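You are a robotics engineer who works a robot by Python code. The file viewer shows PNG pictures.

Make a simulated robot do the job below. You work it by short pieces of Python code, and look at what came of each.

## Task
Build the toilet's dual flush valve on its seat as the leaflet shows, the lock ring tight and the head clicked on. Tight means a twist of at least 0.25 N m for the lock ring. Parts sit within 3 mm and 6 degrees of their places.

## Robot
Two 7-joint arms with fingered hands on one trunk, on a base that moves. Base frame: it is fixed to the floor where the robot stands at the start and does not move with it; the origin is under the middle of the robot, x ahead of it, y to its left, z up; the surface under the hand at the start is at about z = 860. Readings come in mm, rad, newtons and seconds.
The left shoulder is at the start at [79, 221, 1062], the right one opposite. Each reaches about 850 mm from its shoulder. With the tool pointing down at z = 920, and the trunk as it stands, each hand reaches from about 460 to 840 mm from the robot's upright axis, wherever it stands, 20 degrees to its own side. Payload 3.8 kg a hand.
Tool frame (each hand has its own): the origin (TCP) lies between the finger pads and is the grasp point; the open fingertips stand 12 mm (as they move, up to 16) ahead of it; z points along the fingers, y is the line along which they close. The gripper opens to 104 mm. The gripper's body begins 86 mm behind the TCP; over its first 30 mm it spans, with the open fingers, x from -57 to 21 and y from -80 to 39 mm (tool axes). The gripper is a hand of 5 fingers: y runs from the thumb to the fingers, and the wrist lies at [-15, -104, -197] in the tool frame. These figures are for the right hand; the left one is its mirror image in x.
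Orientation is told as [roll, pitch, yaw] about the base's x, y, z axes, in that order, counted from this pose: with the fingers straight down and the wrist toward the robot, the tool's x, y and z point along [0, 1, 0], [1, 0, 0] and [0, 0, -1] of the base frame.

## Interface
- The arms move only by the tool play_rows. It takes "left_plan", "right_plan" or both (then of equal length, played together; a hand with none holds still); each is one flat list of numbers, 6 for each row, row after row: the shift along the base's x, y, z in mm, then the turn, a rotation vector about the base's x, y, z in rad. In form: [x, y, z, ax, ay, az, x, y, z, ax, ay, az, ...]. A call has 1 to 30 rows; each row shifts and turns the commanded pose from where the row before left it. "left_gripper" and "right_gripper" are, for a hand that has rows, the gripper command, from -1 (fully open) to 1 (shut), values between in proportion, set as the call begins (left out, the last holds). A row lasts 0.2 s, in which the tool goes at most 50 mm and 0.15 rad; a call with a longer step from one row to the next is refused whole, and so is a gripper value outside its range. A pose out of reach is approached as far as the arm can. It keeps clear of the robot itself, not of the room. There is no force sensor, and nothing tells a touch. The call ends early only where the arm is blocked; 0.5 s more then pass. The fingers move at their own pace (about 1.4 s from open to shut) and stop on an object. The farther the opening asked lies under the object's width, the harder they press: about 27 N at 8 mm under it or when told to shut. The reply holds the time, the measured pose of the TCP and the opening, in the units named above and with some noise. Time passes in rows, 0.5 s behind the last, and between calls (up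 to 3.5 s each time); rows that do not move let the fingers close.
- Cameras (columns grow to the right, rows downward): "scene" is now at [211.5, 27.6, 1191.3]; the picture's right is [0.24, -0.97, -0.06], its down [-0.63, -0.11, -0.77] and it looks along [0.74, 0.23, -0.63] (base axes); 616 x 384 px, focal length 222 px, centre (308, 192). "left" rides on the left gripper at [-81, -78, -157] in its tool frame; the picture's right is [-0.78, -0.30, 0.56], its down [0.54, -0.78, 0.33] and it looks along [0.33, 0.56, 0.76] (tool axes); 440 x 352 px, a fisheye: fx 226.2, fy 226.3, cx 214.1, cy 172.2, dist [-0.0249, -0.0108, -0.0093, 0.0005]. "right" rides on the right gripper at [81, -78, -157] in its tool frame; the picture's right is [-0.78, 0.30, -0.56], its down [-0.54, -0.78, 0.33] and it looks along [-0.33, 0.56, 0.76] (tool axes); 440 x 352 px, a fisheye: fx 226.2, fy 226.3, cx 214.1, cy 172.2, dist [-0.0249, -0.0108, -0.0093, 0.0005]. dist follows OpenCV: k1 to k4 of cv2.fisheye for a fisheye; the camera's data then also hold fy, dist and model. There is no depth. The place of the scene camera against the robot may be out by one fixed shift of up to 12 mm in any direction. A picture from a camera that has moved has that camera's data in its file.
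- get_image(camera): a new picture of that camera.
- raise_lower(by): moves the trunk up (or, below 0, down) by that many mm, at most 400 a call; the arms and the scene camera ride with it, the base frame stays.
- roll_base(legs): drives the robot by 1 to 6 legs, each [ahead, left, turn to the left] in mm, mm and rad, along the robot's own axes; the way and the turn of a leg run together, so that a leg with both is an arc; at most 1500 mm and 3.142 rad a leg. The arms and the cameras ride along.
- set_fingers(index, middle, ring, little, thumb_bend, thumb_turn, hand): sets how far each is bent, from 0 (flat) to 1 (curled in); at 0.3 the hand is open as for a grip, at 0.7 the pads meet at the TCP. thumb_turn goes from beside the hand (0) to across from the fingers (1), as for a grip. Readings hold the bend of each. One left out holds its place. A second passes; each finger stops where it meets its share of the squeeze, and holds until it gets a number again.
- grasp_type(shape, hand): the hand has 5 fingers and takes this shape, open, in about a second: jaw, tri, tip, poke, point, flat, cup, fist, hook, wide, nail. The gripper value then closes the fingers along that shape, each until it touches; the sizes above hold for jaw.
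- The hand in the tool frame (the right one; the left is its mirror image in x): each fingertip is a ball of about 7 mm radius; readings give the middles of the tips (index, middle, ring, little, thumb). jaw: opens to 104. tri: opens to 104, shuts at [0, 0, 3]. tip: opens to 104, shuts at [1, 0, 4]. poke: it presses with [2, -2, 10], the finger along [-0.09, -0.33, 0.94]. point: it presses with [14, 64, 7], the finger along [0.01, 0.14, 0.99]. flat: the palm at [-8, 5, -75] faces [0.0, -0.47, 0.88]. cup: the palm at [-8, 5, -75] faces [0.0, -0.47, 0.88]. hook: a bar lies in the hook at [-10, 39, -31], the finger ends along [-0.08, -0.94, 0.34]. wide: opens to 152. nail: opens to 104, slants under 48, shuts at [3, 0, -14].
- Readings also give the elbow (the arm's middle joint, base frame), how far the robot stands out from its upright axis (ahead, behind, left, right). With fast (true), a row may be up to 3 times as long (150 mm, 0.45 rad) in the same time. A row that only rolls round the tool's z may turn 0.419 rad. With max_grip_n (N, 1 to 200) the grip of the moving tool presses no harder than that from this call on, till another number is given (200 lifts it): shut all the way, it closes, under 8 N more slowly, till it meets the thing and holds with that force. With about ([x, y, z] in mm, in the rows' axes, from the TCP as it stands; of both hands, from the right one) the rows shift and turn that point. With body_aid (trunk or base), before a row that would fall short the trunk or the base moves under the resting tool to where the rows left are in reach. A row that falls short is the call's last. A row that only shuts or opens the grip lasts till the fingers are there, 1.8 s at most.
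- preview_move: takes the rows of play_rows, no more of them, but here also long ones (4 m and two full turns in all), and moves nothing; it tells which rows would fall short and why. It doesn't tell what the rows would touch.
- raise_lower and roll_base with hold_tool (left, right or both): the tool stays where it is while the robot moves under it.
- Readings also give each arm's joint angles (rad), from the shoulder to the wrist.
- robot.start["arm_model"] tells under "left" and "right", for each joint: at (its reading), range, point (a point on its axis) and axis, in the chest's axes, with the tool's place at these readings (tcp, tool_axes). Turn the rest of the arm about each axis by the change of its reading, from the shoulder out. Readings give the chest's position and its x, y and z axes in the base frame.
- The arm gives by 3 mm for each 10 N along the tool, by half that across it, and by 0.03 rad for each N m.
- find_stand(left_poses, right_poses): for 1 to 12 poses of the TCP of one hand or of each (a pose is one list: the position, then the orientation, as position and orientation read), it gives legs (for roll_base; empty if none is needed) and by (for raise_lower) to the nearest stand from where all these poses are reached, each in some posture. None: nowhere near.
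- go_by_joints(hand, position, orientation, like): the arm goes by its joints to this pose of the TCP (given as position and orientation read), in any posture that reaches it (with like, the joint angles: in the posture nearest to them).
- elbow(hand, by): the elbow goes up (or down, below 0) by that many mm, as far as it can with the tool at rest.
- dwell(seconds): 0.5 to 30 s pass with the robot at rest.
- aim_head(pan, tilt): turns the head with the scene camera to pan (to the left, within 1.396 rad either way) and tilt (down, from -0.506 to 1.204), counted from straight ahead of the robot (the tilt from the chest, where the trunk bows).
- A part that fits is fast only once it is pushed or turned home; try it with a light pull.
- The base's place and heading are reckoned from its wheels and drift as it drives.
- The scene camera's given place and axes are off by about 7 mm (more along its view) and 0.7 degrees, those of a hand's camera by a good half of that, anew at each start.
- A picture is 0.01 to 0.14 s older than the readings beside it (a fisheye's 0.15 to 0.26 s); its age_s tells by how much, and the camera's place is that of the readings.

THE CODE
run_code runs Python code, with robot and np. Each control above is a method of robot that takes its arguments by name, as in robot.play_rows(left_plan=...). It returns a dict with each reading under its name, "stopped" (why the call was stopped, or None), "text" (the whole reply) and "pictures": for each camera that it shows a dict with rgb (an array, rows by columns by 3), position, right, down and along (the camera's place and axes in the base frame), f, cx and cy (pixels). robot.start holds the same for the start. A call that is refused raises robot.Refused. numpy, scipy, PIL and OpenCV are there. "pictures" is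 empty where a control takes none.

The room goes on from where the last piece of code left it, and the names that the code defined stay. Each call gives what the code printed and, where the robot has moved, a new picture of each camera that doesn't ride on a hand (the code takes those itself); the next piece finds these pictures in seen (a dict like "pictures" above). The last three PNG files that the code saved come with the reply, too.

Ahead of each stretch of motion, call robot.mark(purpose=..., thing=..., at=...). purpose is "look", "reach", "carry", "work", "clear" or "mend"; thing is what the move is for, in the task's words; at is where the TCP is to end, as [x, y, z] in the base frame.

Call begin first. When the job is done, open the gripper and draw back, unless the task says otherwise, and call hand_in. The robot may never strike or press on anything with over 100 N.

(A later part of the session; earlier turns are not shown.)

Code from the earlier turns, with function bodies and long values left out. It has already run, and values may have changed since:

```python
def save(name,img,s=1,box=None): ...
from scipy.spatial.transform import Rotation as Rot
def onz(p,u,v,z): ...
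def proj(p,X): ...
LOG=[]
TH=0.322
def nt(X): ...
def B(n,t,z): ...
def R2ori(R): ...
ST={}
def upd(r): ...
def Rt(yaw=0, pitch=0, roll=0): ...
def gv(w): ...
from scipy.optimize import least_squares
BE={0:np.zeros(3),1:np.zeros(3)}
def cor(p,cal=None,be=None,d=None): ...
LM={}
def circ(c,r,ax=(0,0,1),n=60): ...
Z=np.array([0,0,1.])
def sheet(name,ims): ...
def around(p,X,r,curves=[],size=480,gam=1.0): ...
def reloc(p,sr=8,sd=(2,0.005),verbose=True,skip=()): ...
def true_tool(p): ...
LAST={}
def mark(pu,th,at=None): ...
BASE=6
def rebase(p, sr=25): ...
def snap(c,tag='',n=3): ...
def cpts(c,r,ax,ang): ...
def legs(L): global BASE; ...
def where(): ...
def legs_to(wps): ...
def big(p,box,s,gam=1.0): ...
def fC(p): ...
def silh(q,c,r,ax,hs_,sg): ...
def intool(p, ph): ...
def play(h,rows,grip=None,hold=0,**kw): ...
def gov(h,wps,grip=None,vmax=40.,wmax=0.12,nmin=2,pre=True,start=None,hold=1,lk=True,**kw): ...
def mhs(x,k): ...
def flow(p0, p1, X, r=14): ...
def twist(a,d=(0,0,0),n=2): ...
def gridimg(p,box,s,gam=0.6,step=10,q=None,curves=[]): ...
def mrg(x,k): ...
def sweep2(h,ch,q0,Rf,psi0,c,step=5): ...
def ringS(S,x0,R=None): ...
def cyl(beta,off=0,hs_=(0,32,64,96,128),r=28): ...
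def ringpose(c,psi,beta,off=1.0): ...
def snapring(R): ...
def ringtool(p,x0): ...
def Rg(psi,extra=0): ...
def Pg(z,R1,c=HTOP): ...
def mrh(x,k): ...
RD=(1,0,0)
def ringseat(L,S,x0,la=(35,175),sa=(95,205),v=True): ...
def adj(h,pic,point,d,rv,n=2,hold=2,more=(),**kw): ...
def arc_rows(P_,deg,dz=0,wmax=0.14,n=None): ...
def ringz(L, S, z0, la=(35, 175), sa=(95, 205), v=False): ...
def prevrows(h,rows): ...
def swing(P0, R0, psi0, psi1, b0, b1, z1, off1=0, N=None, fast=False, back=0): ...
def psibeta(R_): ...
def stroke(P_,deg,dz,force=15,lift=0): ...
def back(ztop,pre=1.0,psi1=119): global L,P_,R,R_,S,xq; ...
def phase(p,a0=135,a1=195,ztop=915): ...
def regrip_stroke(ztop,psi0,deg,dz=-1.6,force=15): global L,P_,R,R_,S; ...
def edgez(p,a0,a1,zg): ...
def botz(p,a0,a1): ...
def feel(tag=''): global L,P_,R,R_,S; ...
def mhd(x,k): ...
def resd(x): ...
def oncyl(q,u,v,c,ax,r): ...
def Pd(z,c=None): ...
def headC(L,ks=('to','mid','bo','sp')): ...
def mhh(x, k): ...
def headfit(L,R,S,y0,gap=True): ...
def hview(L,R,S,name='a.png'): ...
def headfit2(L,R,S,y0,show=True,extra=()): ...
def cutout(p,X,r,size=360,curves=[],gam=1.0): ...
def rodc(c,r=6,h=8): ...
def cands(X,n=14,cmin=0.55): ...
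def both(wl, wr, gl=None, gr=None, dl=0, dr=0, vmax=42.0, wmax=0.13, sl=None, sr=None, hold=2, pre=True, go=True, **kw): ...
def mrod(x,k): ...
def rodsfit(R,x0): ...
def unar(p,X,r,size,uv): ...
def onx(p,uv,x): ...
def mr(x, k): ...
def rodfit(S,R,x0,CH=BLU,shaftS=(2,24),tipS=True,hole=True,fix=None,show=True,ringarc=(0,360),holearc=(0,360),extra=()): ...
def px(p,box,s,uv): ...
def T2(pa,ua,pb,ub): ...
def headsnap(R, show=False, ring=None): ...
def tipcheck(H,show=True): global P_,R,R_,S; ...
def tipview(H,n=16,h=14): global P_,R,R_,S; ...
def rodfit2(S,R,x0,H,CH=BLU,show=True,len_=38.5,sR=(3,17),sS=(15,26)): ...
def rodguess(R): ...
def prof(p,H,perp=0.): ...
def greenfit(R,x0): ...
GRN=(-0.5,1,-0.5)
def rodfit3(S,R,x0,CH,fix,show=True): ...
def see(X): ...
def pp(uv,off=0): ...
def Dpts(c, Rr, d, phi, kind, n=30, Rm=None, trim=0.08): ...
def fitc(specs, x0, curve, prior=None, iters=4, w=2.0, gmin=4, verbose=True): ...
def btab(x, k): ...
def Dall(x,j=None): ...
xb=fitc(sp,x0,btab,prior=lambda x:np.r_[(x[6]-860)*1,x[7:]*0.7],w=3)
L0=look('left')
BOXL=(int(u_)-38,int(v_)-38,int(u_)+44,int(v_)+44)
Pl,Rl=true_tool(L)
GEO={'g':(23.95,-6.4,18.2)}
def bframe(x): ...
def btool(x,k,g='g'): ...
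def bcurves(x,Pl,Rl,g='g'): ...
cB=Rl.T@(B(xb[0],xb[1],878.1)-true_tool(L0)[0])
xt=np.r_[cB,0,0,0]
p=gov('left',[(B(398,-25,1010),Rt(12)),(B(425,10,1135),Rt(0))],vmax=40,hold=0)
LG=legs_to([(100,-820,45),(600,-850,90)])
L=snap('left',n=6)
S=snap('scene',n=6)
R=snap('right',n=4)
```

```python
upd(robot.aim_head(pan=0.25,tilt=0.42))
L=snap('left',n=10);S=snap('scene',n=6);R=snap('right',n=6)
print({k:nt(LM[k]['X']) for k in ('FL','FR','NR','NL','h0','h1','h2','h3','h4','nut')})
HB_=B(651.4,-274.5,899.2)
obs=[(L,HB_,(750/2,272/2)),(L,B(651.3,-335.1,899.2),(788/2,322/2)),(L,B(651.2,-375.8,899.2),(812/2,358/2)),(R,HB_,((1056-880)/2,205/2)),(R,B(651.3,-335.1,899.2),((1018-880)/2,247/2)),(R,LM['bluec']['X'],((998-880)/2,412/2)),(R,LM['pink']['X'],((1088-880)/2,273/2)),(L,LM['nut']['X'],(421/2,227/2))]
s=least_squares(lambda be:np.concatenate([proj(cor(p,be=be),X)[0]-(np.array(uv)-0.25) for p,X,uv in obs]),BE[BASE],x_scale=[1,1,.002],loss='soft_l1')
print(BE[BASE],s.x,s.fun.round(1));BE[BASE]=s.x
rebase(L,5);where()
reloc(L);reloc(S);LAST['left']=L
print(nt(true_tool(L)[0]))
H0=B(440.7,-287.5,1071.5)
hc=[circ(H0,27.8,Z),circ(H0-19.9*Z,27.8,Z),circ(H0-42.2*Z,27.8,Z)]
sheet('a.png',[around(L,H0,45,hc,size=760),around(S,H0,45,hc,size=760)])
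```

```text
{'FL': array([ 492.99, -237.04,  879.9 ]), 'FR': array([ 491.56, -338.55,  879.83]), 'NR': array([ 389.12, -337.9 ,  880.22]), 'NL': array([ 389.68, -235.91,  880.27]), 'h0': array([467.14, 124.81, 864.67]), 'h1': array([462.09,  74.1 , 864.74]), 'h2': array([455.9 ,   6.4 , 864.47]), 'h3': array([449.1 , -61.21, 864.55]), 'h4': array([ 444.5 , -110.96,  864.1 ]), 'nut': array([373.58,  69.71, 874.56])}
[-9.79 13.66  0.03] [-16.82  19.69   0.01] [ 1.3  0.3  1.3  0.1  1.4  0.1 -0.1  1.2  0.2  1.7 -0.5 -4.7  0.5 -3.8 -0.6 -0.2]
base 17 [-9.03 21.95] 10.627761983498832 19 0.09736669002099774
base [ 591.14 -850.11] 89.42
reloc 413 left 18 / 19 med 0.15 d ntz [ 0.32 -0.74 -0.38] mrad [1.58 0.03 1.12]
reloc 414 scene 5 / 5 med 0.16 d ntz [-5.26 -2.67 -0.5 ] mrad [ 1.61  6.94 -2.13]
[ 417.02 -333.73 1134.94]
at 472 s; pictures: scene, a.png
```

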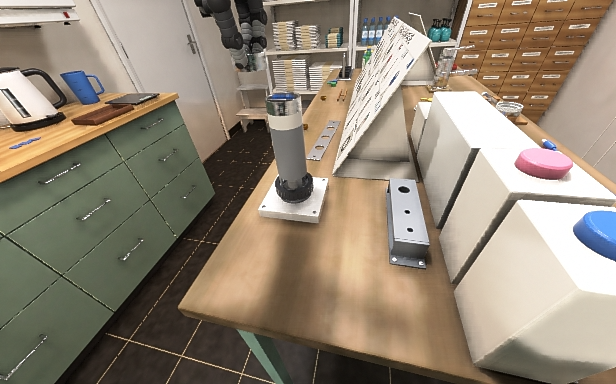

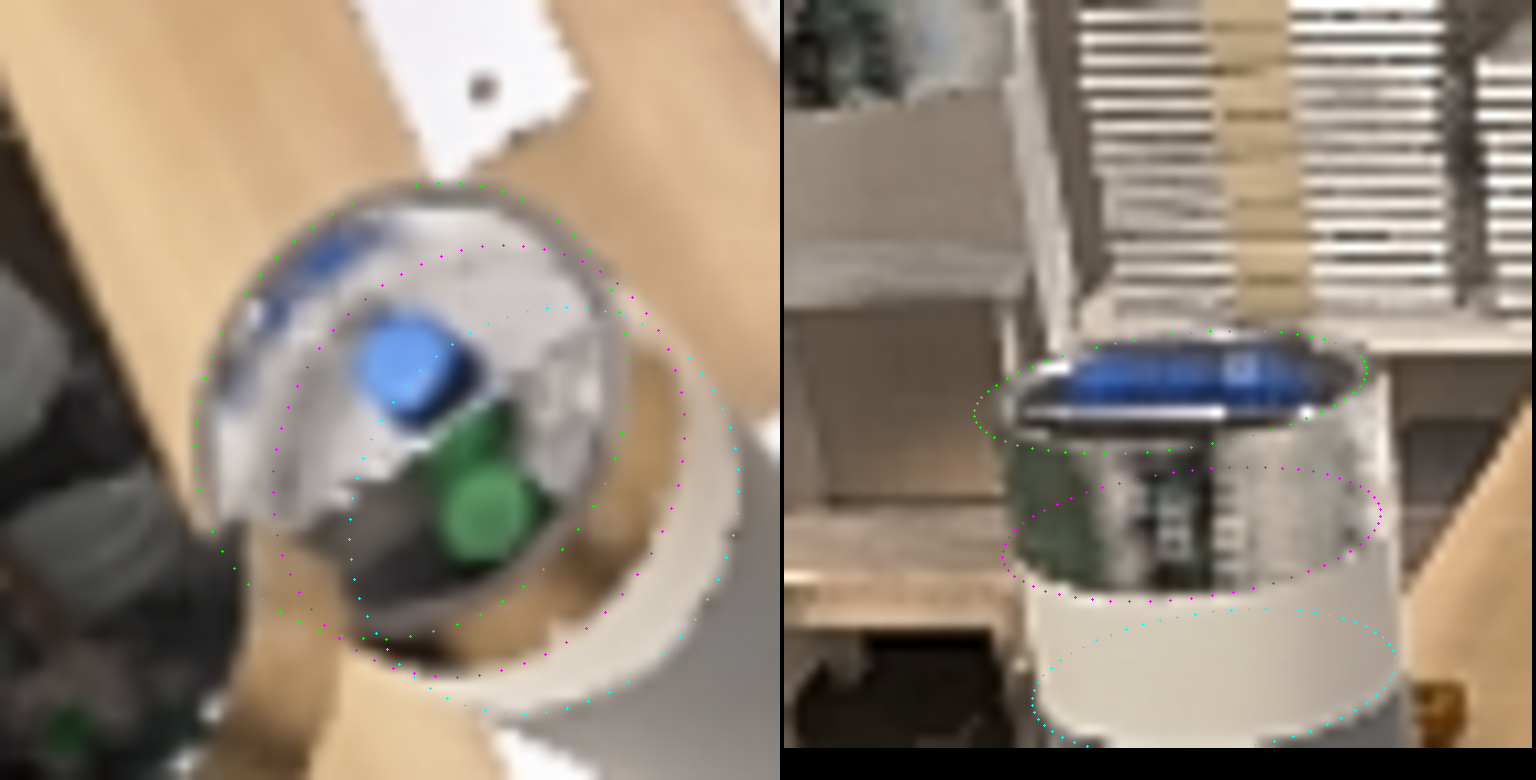

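```python
xt=np.r_[0.6,14.9,-1.3,-5,0,0]
c_,M_=bframe(xt);Pl,Rl=true_tool(L);print(nt(Rl@M_[:,0]))
sheet('b.png',[around(p,true_tool(p)[0],40,bcurves(xt,*true_tool(p)),size=560,gam=0.6) for p in (LOG[407],LOG[409],L)])
def poseFor(xt,centre,phi,tilt=np.zeros(3)):
    c_,M_=bframe(xt);u=B(np.cos(np.radians(phi)),np.sin(np.radians(phi)),0);W=Rot.from_rotvec(tilt).as_matrix()@np.c_[u,np.cross(Z,u),Z];Rw=W@M_.T
    return centre-Rw@c_,Rw
print(np.linalg.det(M_))
Pt,Rtt=poseFor(xt,B(440.7,-287.5,1071.3+18.2+8),89)
print(nt(Pt),np.degrees(R2ori(Rtt)-[0,0,TH]))
```

```text
[-0.06  1.    0.  ]
1.0000000000000004
[ 439.74 -302.38 1096.2 ] [ 0.  0. 84.]
at 472 s; pictures: b.png
```

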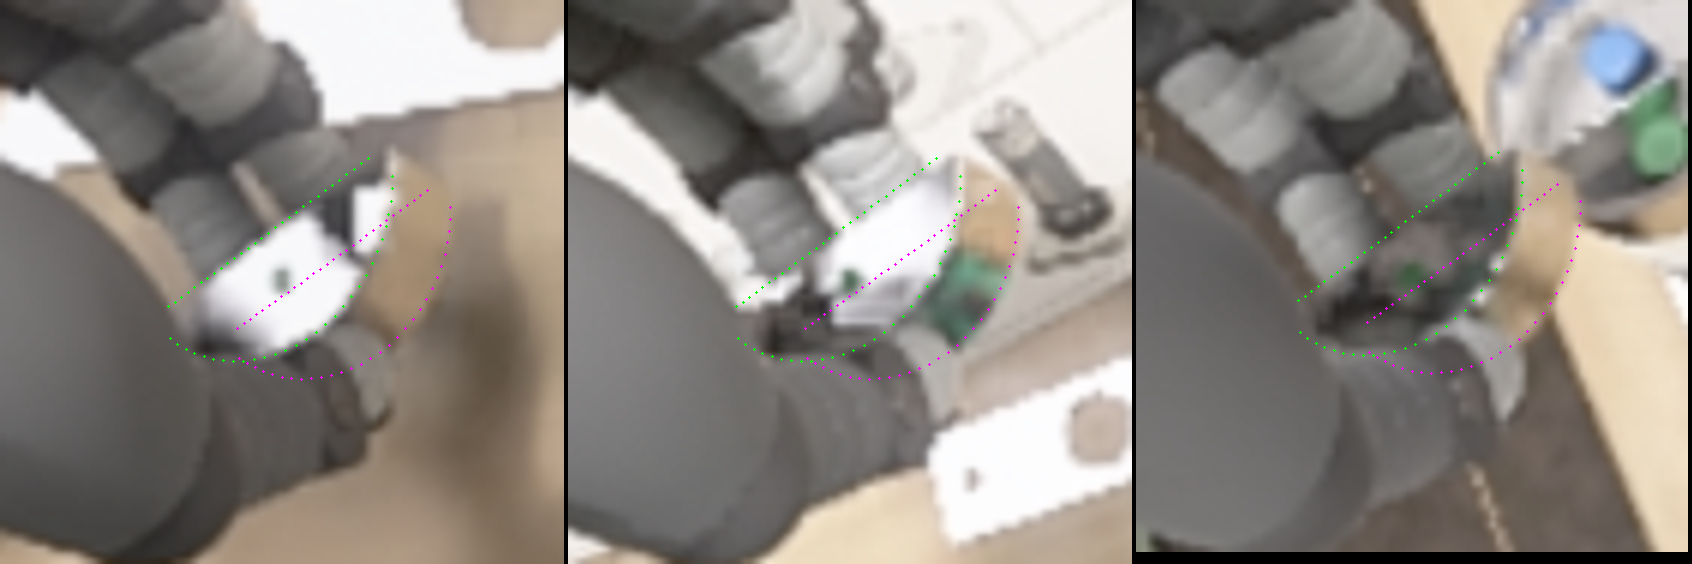

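```python
p=gov('left',[(Pt+B(-4,-5,14),Rtt),(Pt,Rtt)],vmax=20,hold=5,lk=False)
L=snap('left',n=16);reloc(L);LAST['left']=L;S=snap('scene',n=10);reloc(S);Pl,Rl=true_tool(L);print(nt(Pl-Pt),ST['left_opening'],ST['left_fingertips'])
sheet('a.png',[around(L,B(440.7,-292,1080),42,size=800,gam=0.7),around(S,B(440.7,-292,1080),42,size=800,gam=0.8)])
sheet('b.png',[around(p,B(440.7,-292,1080),42,bcurves(xt,Pl,Rl)+hc[:2],size=800,gam=0.7) for p in (L,S)])
```

```text
left open 13.3 q [2.056, 0.817, -1.117, 1.789, 1.365, -1.721, 0.813] t 473.6
reloc 416 left 16 / 17 med 0.14 d ntz [ 1.8   0.46 -0.2 ] mrad [-3.33  2.43  1.67]
reloc 417 scene 5 / 5 med 0.22 d ntz [-5.1  -2.51 -0.38] mrad [ 1.51  6.57 -1.41]
[ 0.53 -0.6   1.25] 13.3 [[-9.4, 12.8, 4.1], [10.2, 10.9, 2.8], [25.1, -4.2, -64.3], [36.4, -5.1, -70.8], [-0.5, -15.6, 2.9]]
at 474 s; pictures: scene, a.png, b.png
```

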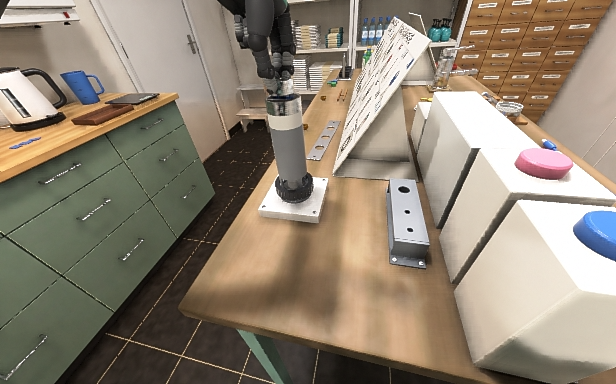

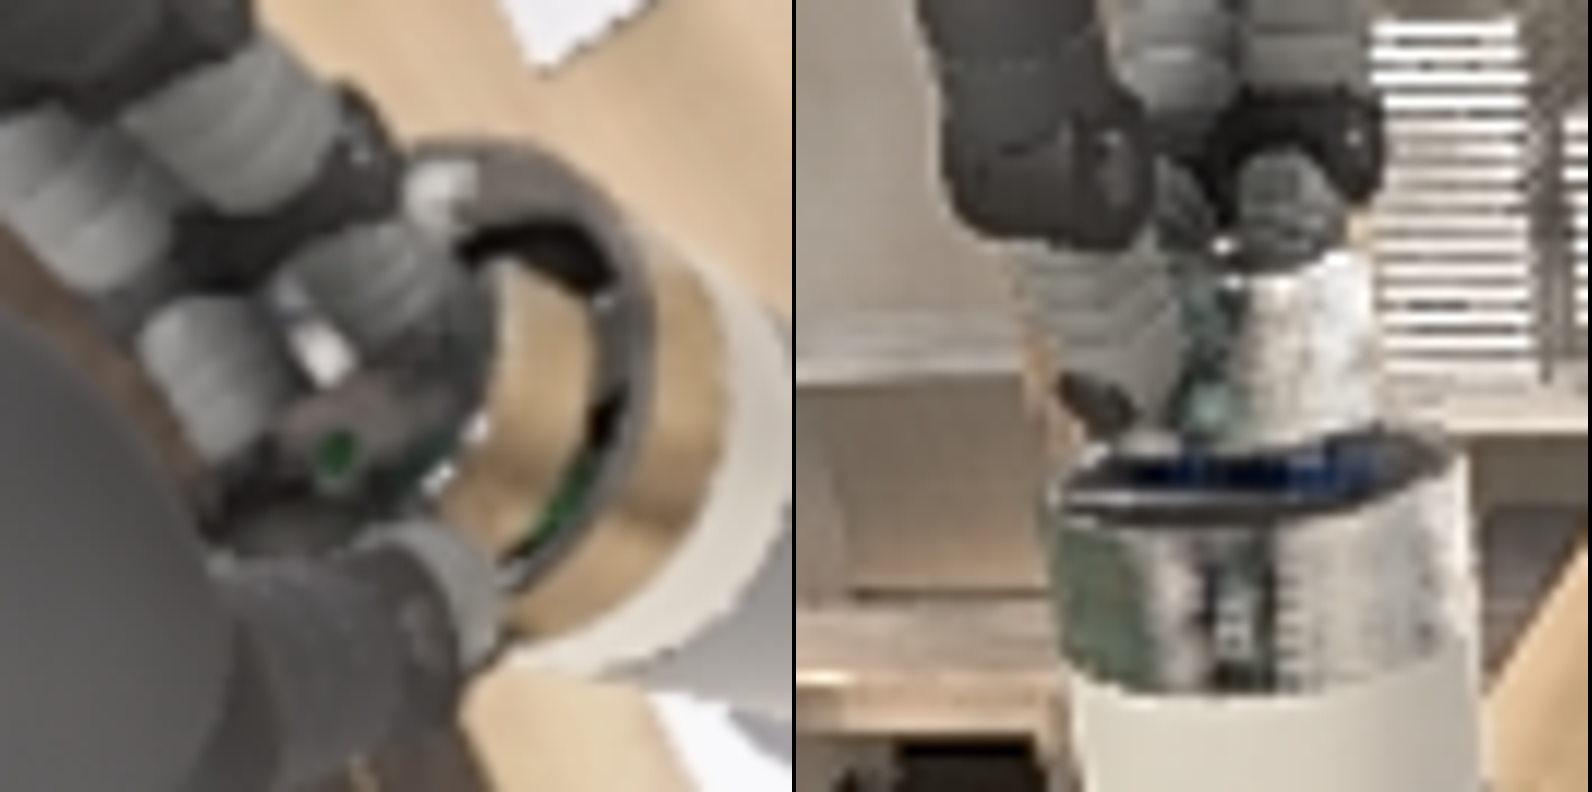

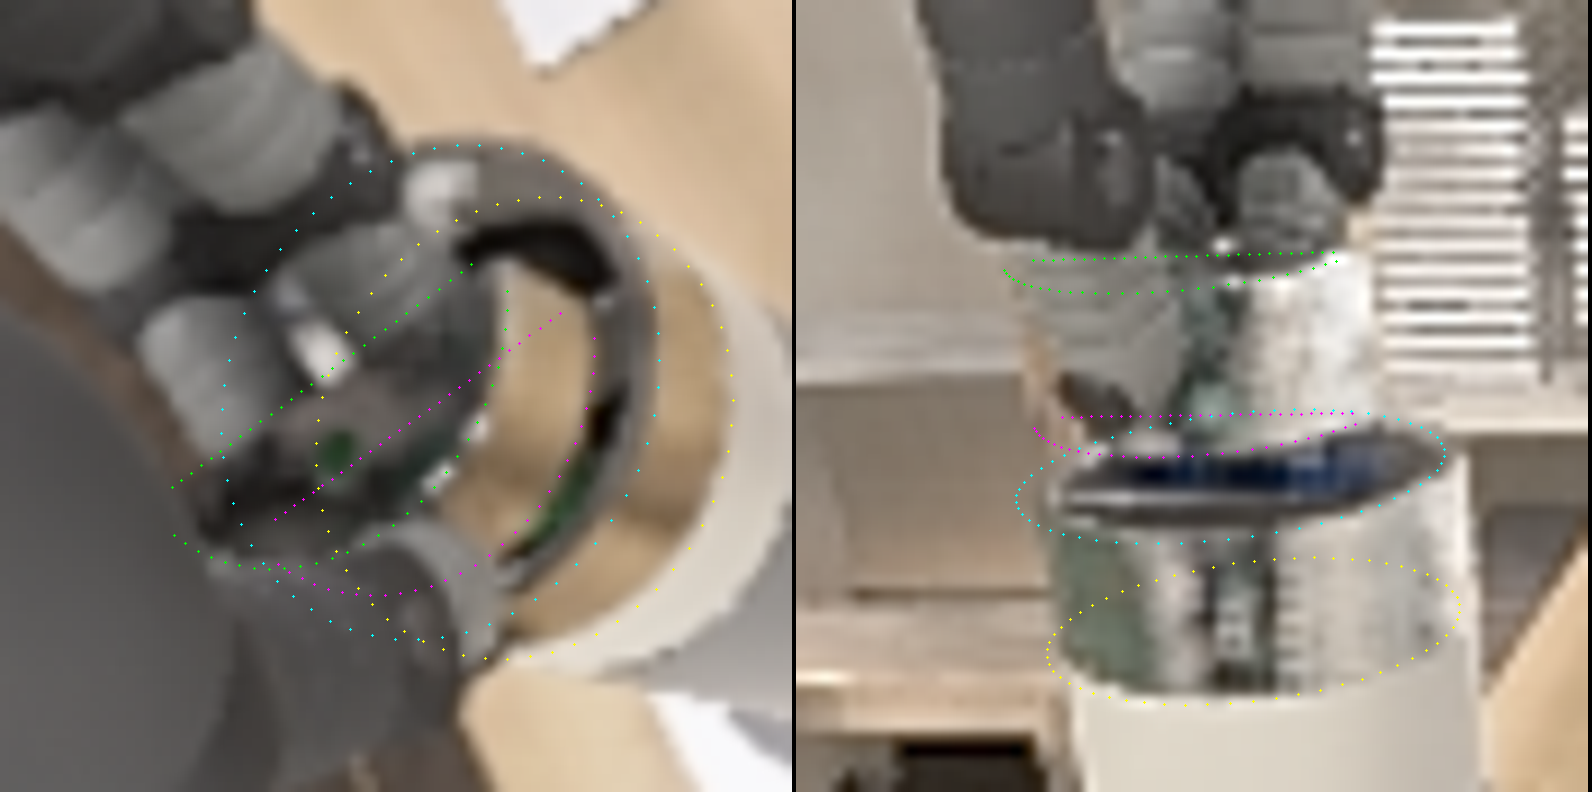

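```python
def blob(p,uv,CH,r=5,thr=0.4):
    img=p['f32']@np.array(CH,float);u0,v0=int(round(uv[0])),int(round(uv[1]));w=img[v0-r:v0+r+1,u0-r:u0+r+1];b=np.median(np.r_[w[0],w[-1],w[:,0],w[:,-1]]);w=np.clip((w-b)/(w.max()-b)-thr,0,None)
    yy,xx=np.mgrid[v0-r:v0+r+1,u0-r:u0+r+1];return np.array([(w*xx).sum(),(w*yy).sum()])/w.sum()
ug=B(np.cos(np.radians(xb[2])),np.sin(np.radians(xb[2])),0);cg=B(xb[0],xb[1],xb[5])
for i,j in ((403,None),(404,None),(14,0),(60,1)):
    p=LOG[i];q=cor(p);o=B(*xb[7+2*j:9+2*j],0) if j is not None else 0
    X=onz(q,*blob(p,proj(q,cg-13*ug)[0],GRN),xb[5])-cg-o;print(i,round(X@ug,2),round(X@np.cross(Z,ug),2))
qt=intool(L,L)
for i in (407,409,413,416):
    print(i,blob(LOG[i],proj(qt,c_-13.3*M_[:,0])[0],GRN))
print([(p['id'],p['cam']) for p in LOG[404:]])
```

```text
403 -13.81 0.11
404 -13.97 0.82
14 -13.36 0.01
60 -13.99 0.65
407 [217.48 207.4 ]
409 [217.57 207.36]
413 [217.58 207.82]
416 [217.08 208.23]
[(404, 'left'), (405, 'left'), (406, 'left'), (407, 'left'), (408, 'scene'), (409, 'left'), (410, 'left'), (411, 'scene'), (412, 'right'), (413, 'left'), (414, 'scene'), (415, 'right'), (416, 'left'), (417, 'scene')]
at 474 s; pictures: none, as the robot has not moved
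```

```python
DOT={'g':-13.7}
def jcurve(Pl,Rl,g='g'):
    def f(x,k):
        # x: xt 0:6 | rim centre 6:9 | S offset 9:12
        o=x[9:12] if k[-1]=='S' else np.zeros(3)
        if k[0] in('t','b'):
            Pn,D,T=btool(x,k,g);return Pl+Pn@Rl.T+o,D@Rl.T,T@Rl.T
        c=B(*x[6:9])+o
        if k[0]=='side':
            return silh(k[2],c-42.2*Z,27.8,Z,np.linspace(2,20,12),k[1])
        h,r={'to':(0,27.8),'ti':(0,RIN),'mid':(19.9,27.8),'bo':(42.2,27.8)}[k[0]]
        return cpts(c-h*Z,r,Z,np.radians(np.arange(k[1],k[2],4.)))
    return f
RIN=25.4
class HK(dict):
    def __repr__(s): return 'q'
def report(x,Pl,Rl,g='g',phi0=89):
    c,M=bframe(x);W=Rl@M;cb=nt(Pl+Rl@c-GEO[g][2]*W[:,2])-x[6:9];u=nt(W[:,0]);up=nt(W[:,2])
    print('bottom centre rel rim',cb,'phi',round(np.degrees(np.arctan2(u[1],u[0])),1),'lean',np.degrees(up[:2]));return cb,np.degrees(np.arctan2(u[1],u[0])),np.degrees(up[:2])
def gfit(L,S,x0,pts=(),wS=1,sdrot=(3,2,2),show=True,selb=(0.62,1),useS=True):
    Pl,Rl=true_tool(L);f=jcurve(Pl,Rl);qL=cor(L);qS=HK(cor(S));c,M=bframe(x0)
    dot=blob(L,proj(qL,Pl+Rl@(c+DOT['g']*M[:,0]))[0],GRN)
    sp=[(L,('t','arc','L'),dict(sel=(0.72,1),sign=1,ch=RD)),(L,('b','arc','L'),dict(sel=selb,sign=-1,ch=RD)),(L,('t','e1','L'),dict(sign=-1,ch=RD)),
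        (L,('to',-60,95,'L'),dict(sign=1,ch=(1,0,-1))),(L,('mid',-95,15,'L'),dict(sign=1,ch=(0,0,1))),(L,('bo',-90,-5,'L'),dict(sign=-1)),
        (S,('mid',-130,-55,'S'),dict(sign=1)),(S,('bo',-125,5,'S'),dict(sign=-1)),(S,('side',1,qS,'S'),dict(sign=-1)),(S,('side',-1,qS,'S'),dict(sign=-1))]
    if useS: sp+=[(S,('b','arc','S'),dict(sel=(0.5,0.95),sign=-1)),(S,('t','arc','S'),dict(sel=(0.68,0.9),sign=1))]
    def pr(x):
        c,M=bframe(x);Rr,d,h=GEO['g'];out=[(proj(qL,Pl+Rl@(c+DOT['g']*M[:,0]))[0]-dot)*8]
        for nm,uv,w in pts:
            e=c+d*M[:,0]-np.sqrt(Rr*Rr-d*d)*M[:,1]-(h if nm=='b' else 0)*M[:,2];out.append((proj(qL,Pl+Rl@e)[0]-uv)*w)
        return np.r_[np.concatenate(out),(x[3:6]-xt[3:6])/np.array(sdrot),(x[2]-xt[2])*0.7,(x[8]-1072.2)*0.7,x[9:12]*0.15]
    x=fitc(sp,x0,f,prior=pr,w=2.5,gmin=3)
    r=report(x,Pl,Rl)
    if show:
        ims=[]
        for p,k in ((L,'L'),(S,'S')):
            cv=[np.vstack([f(x,(z,kk,k))[0] for kk in ('arc','flat')]) for z in 'tb']+[f(x,(kk,0,360,k))[0] for kk in ('to','ti','mid','bo')]
            ims.append(around(p,B(440.7,-292,1075),42,cv,size=800,gam=0.7))
        sheet('a.png',ims)
    return x,r
X0=B(440.7,-292,1080)
PTS=[('t',unar(L,X0,42,800,(497,262)),2),('b',unar(L,X0,42,800,(592,297)),2)]
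xj,rj=gfit(L,S,np.r_[xt,440.5,-287,1072,2.5,1,0.5],PTS)
```

```text
fit [   1.75   14.09   -0.71   -4.81    0.44   -1.19  441.19 -286.62 1072.15    4.64   -3.7     1.76] l:('t', 'arc', 'L')(9,+0.01,0.24) l:('b', 'arc', 'L')(12,-0.01,0.13) l:('t', 'e1', 'L')(10,-0.12,0.13) l:('to', -60, 95, 'L')(34,-0.12,0.12) l:('mid', -95, 15, 'L')(28,+0.01,0.13) l:('bo', -90, -5, 'L')(22,+0.13,0.19) s:('mid', -130, -55, 'S')(19,+0.01,0.12) s:('bo', -125, 5, 'S')(32,+0.00,0.13) s:('side', 1, q, 'S')(11,+0.12,0.25) s:('side', -1, q, 'S')(12,-0.16,0.25) s:('b', 'arc', 'S')(13,-0.12,0.13) s:('t', 'arc', 'S')(7,+0.12,0.26)
bottom centre rel rim [-0.81 -2.44  7.74] phi 88.7 lean [-1.11  0.88]
at 474 s; pictures: a.png
```

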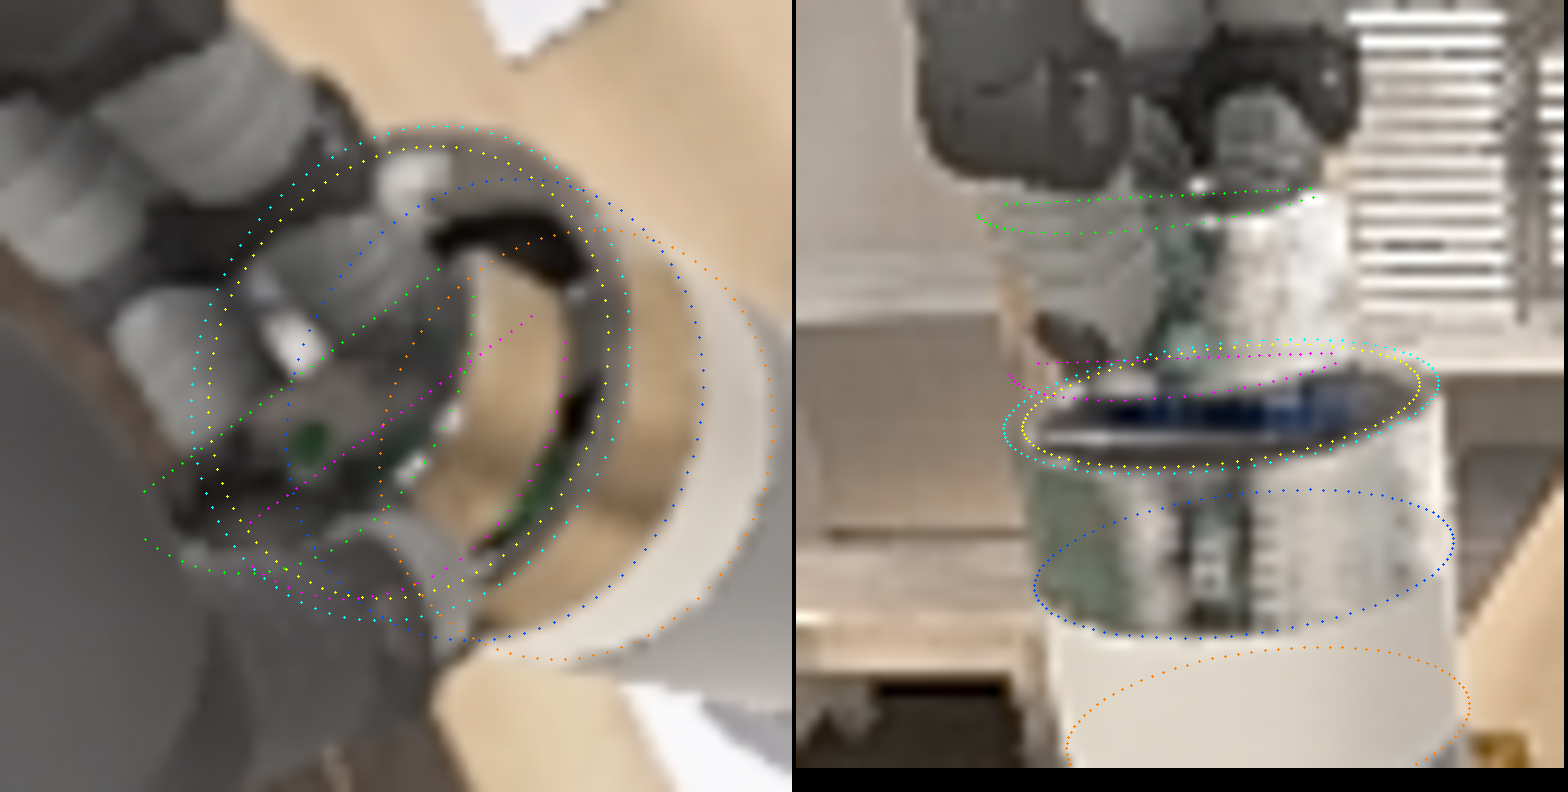

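```python
dh=B(0.8,2.2,0);dz=B(0,0,-5.7)
play('left',[np.r_[dh*a+dz*b,0,0,0] for a,b in ((0.5,0.25),(0.4,0.35),(0.1,0.25),(0,0.15))],hold=4)
def gl(x0,**kw):
    global L,S,Pl,Rl
    L=snap('left',n=16);reloc(L,verbose=False);LAST['left']=L;S=snap('scene',n=10);reloc(S,verbose=False);Pl,Rl=true_tool(L);print(nt(Pl),ST['left_opening'])
    return gfit(L,S,x0,**kw)
xt=xj[:6].copy()
xj,rj=gl(xj,sdrot=(1,1,1))
sheet('b.png',[around(L,B(440.7,-292,1075),42,size=800,gam=0.7),around(S,B(440.7,-292,1075),42,size=800,gam=0.8)])
```

```text
[ 441.05 -299.77 1091.98] 13.3
 fit [   1.83   14.12   -0.86   -5.03    0.41   -1.    441.33 -286.76 1072.57    4.89   -4.16    1.49] l:('t', 'arc', 'L')(9,-0.13,0.25) l:('b', 'arc', 'L')(12,-0.00,0.19) l:('t', 'e1', 'L')(10,-0.18,0.18) l:('to', -60, 95, 'L')(32,-0.13,0.13) l:('mid', -95, 15, 'L')(27,+0.13,0.13) l:('bo', -90, -5, 'L')(22,-0.00,0.12) s:('mid', -130, -55, 'S')(19,-0.01,0.11) s:('bo', -125, 5, 'S')(32,-0.01,0.12) s:('side', 1, q, 'S')(11,+0.13,0.25) s:('side', -1, q, 'S')(12,-0.18,0.31) s:('b', 'arc', 'S')(13,-0.10,0.22) s:('t', 'arc', 'S')(7,+0.16,0.22)
bottom centre rel rim [-0.33  0.96  2.  ] phi 89.0 lean [-0.85  0.81]
at 475 s; pictures: scene, a.png, b.png
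```

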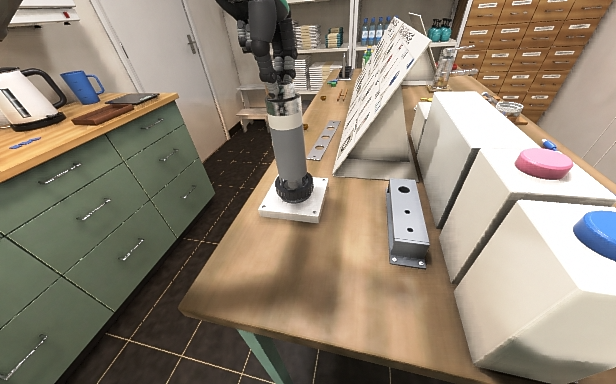

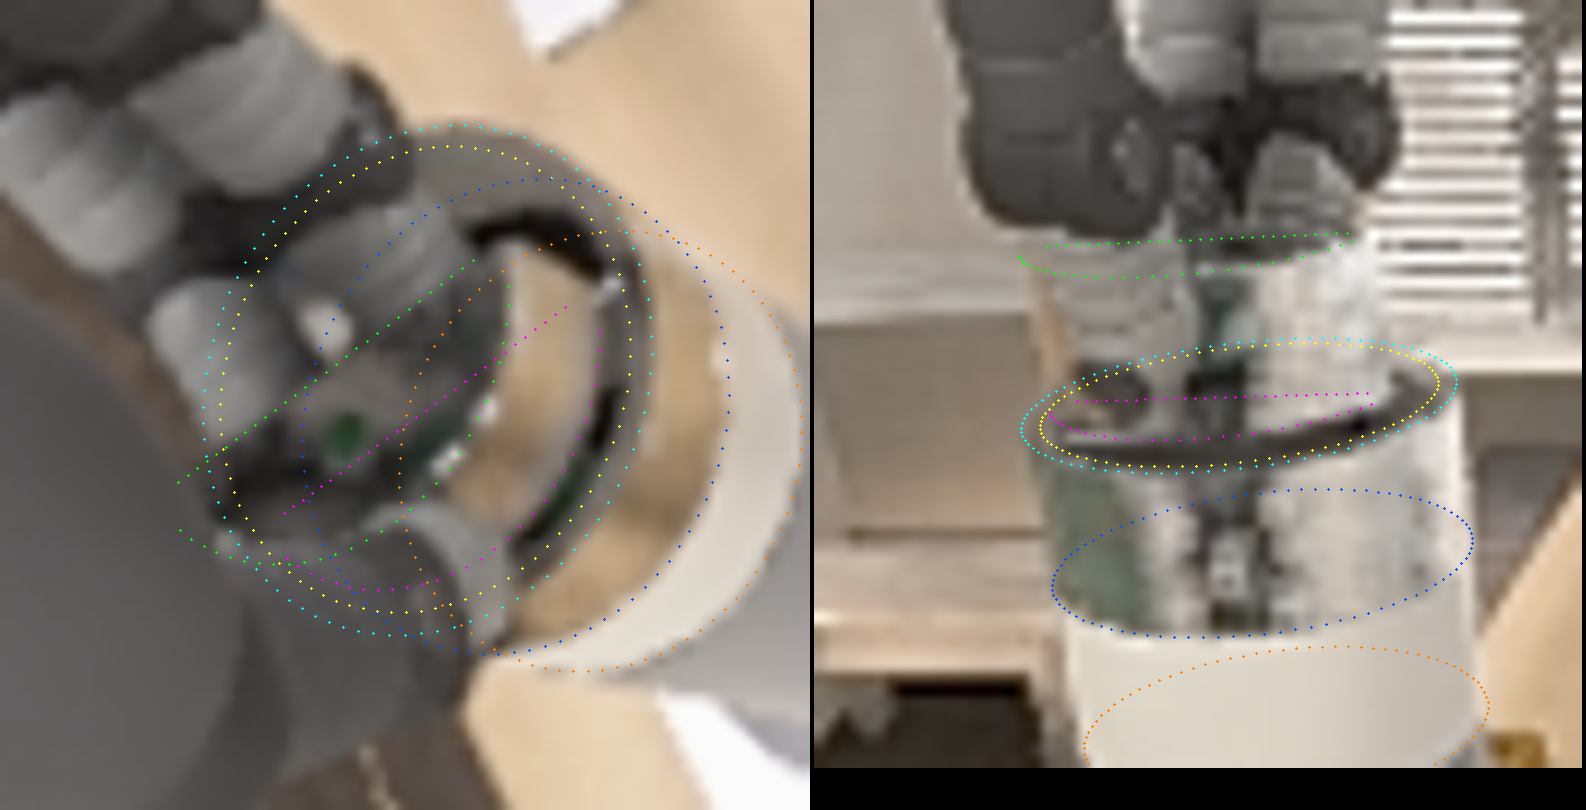

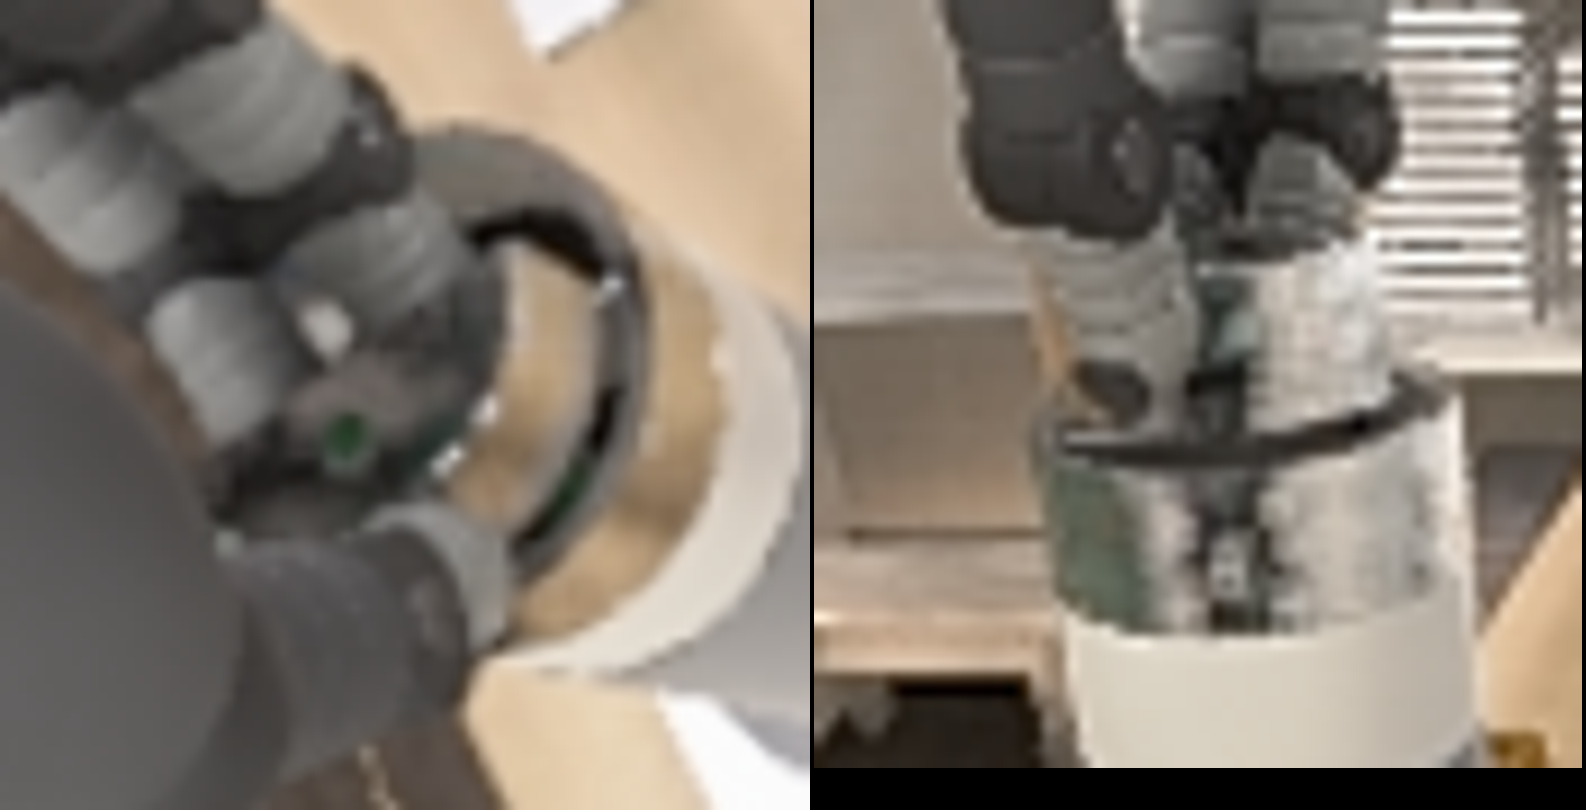

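```python
rows=[np.r_[B(0.2,-0.7,-0.3),0,0,0],np.r_[B(0.1,-0.4,-0.6),0,0,0]]+[np.r_[B(0,0,-1.1),0,0,0]]*5
Lp=L
play('left',rows,hold=3)
xj,rj=gl(xj,sdrot=(2,2,2),useS=False,selb=(0.99,1))
sheet('b.png',[around(L,B(440.7,-292,1075),42,size=800,gam=0.7),around(S,B(440.7,-292,1075),42,size=800,gam=0.8)])
sheet('c.png',[big(Lp,BOXL,8,0.7),big(L,BOXL,8,0.7)])
```

```text
[ 441.66 -300.36 1084.91] 11.8
 fit [   1.41   13.65   -2.08   -5.39   -0.03   -0.53  441.22 -286.53 1071.72    4.35   -3.41    1.88] l:('t', 'arc', 'L')(9,-0.01,0.24) l:('b', 'arc', 'L')(1,+0.61,0.61) l:('t', 'e1', 'L')(10,-0.07,0.12) l:('to', -60, 95, 'L')(30,-0.12,0.12) l:('mid', -95, 15, 'L')(25,-0.00,0.25) l:('bo', -90, -5, 'L')(22,+0.06,0.13) s:('mid', -130, -55, 'S')(19,+0.01,0.12) s:('bo', -125, 5, 'S')(32,-0.00,0.12) s:('side', 1, q, 'S')(11,-0.00,0.25) s:('side', -1, q, 'S')(11,-0.03,0.28)
bottom centre rel rim [ 0.61 -0.19 -2.99] phi 89.4 lean [-0.46  0.29]
at 477 s; pictures: scene, a.png, b.png, c.png
```

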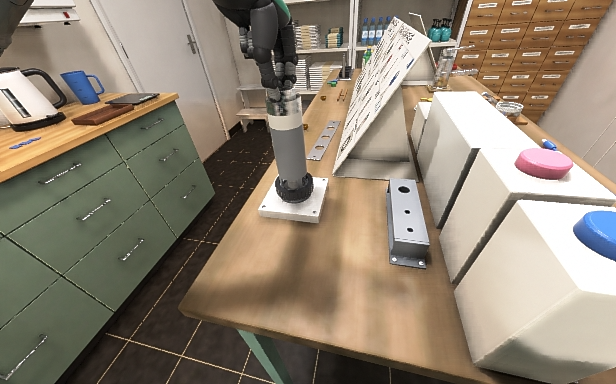

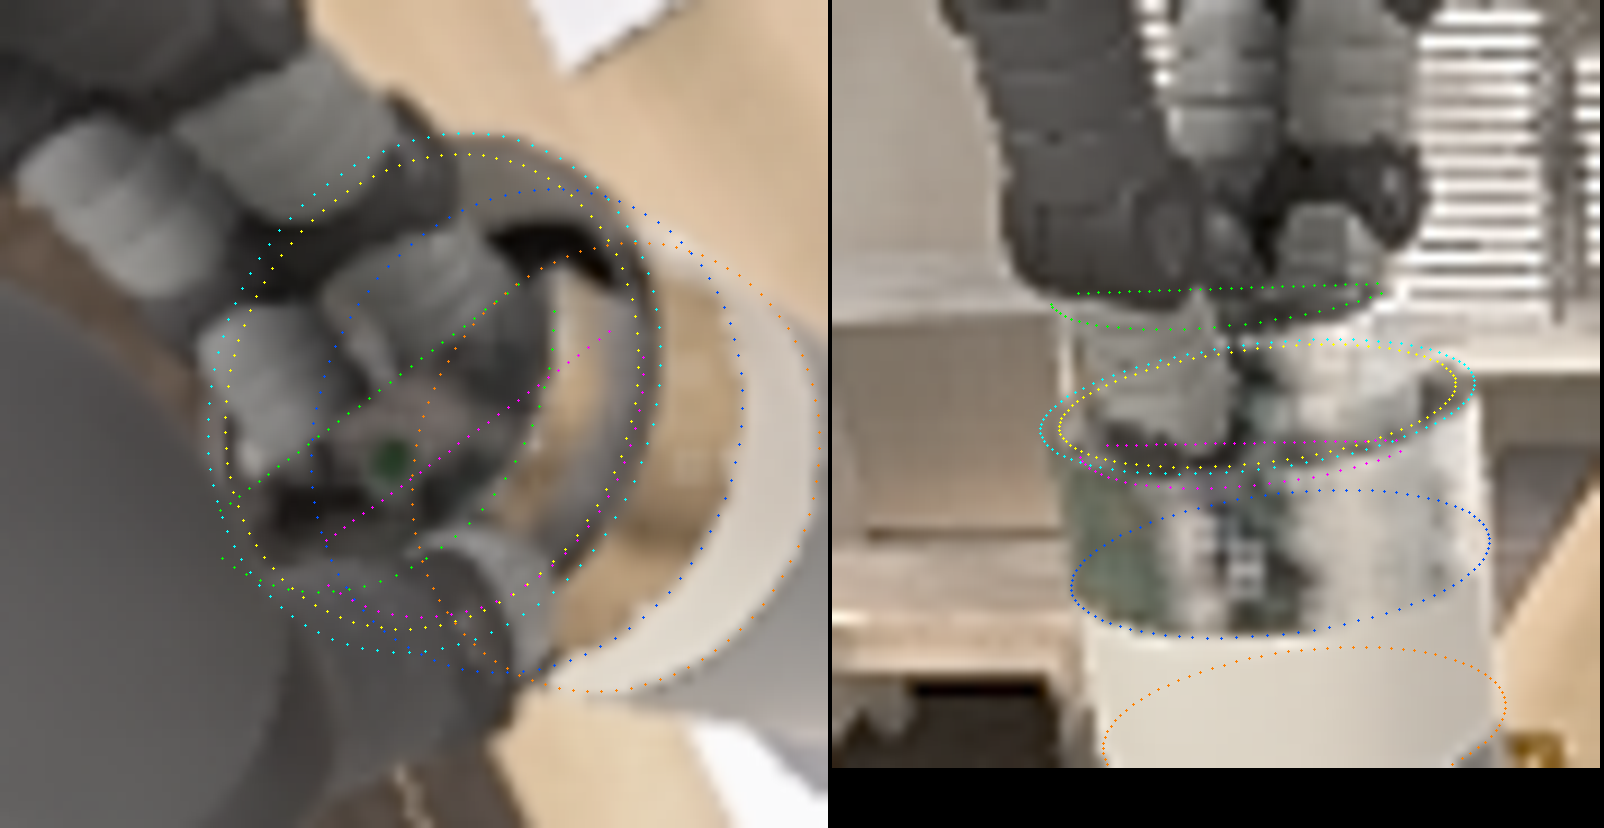

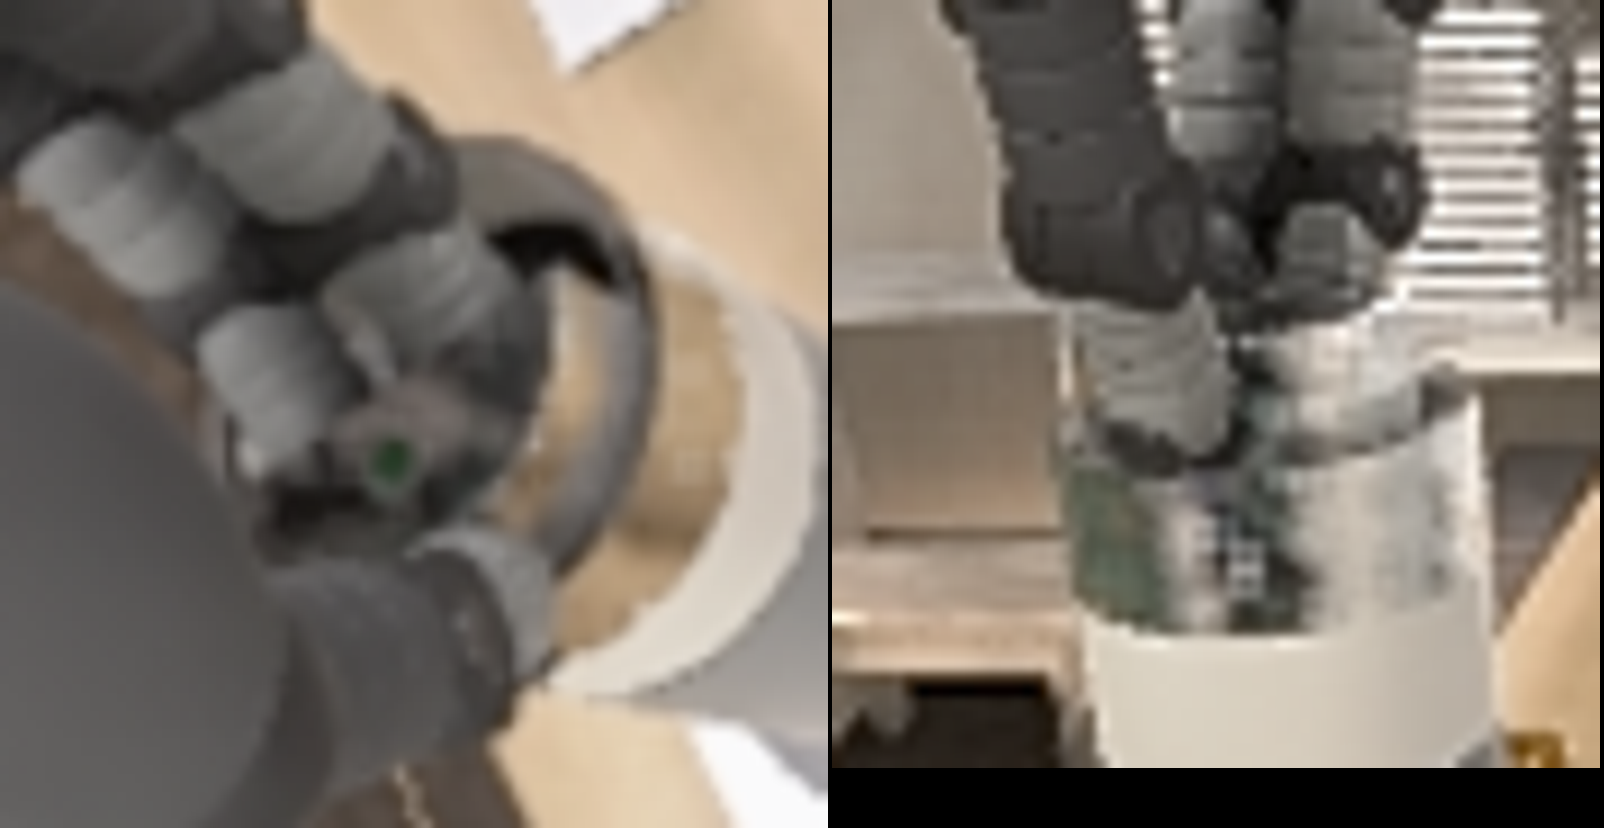

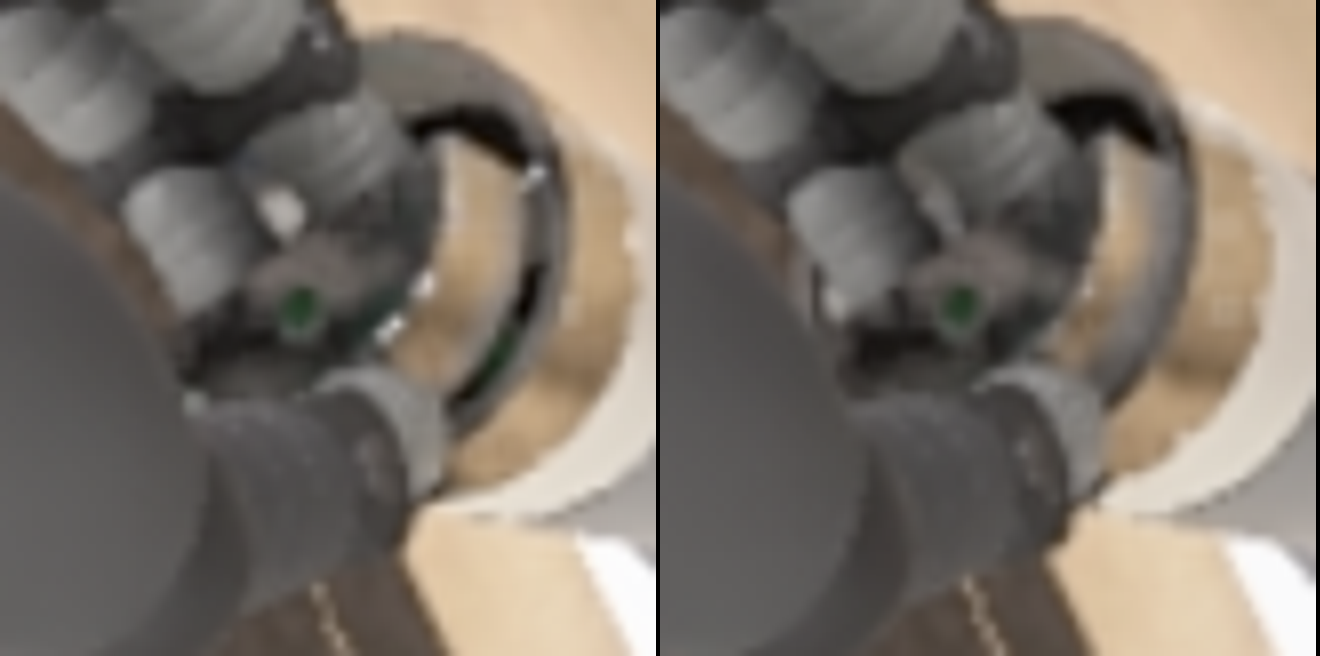

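```python
mark('clear','small button (green dot)',B(441,-305,1125))
play('left',[np.zeros(6)]*3+[np.r_[B(0,0,8),0,0,0],np.r_[B(0,-1,16),0,0,0],np.r_[B(0,-2,14),0,0,0]],grip=gv(40),hold=3,max_grip_n=20)
L=snap('left',n=16);reloc(L);LAST['left']=L;S=snap('scene',n=10);reloc(S);Pl,Rl=true_tool(L);print(nt(Pl))
sheet('b.png',[around(L,B(440.7,-292,1075),42,size=800,gam=0.7),around(S,B(440.7,-292,1075),42,size=800,gam=0.8)])
```

```text
reloc 422 left 18 / 19 med 0.18 d ntz [ 1.28 -2.34 -0.74] mrad [-2.15  1.42  0.63]
reloc 423 scene 4 / 4 med 0.21 d ntz [-4.37 -1.71 -0.13] mrad [-0.01  7.22  0.57]
[ 440.06 -303.82 1122.4 ]
at 480 s; pictures: scene, b.png
```

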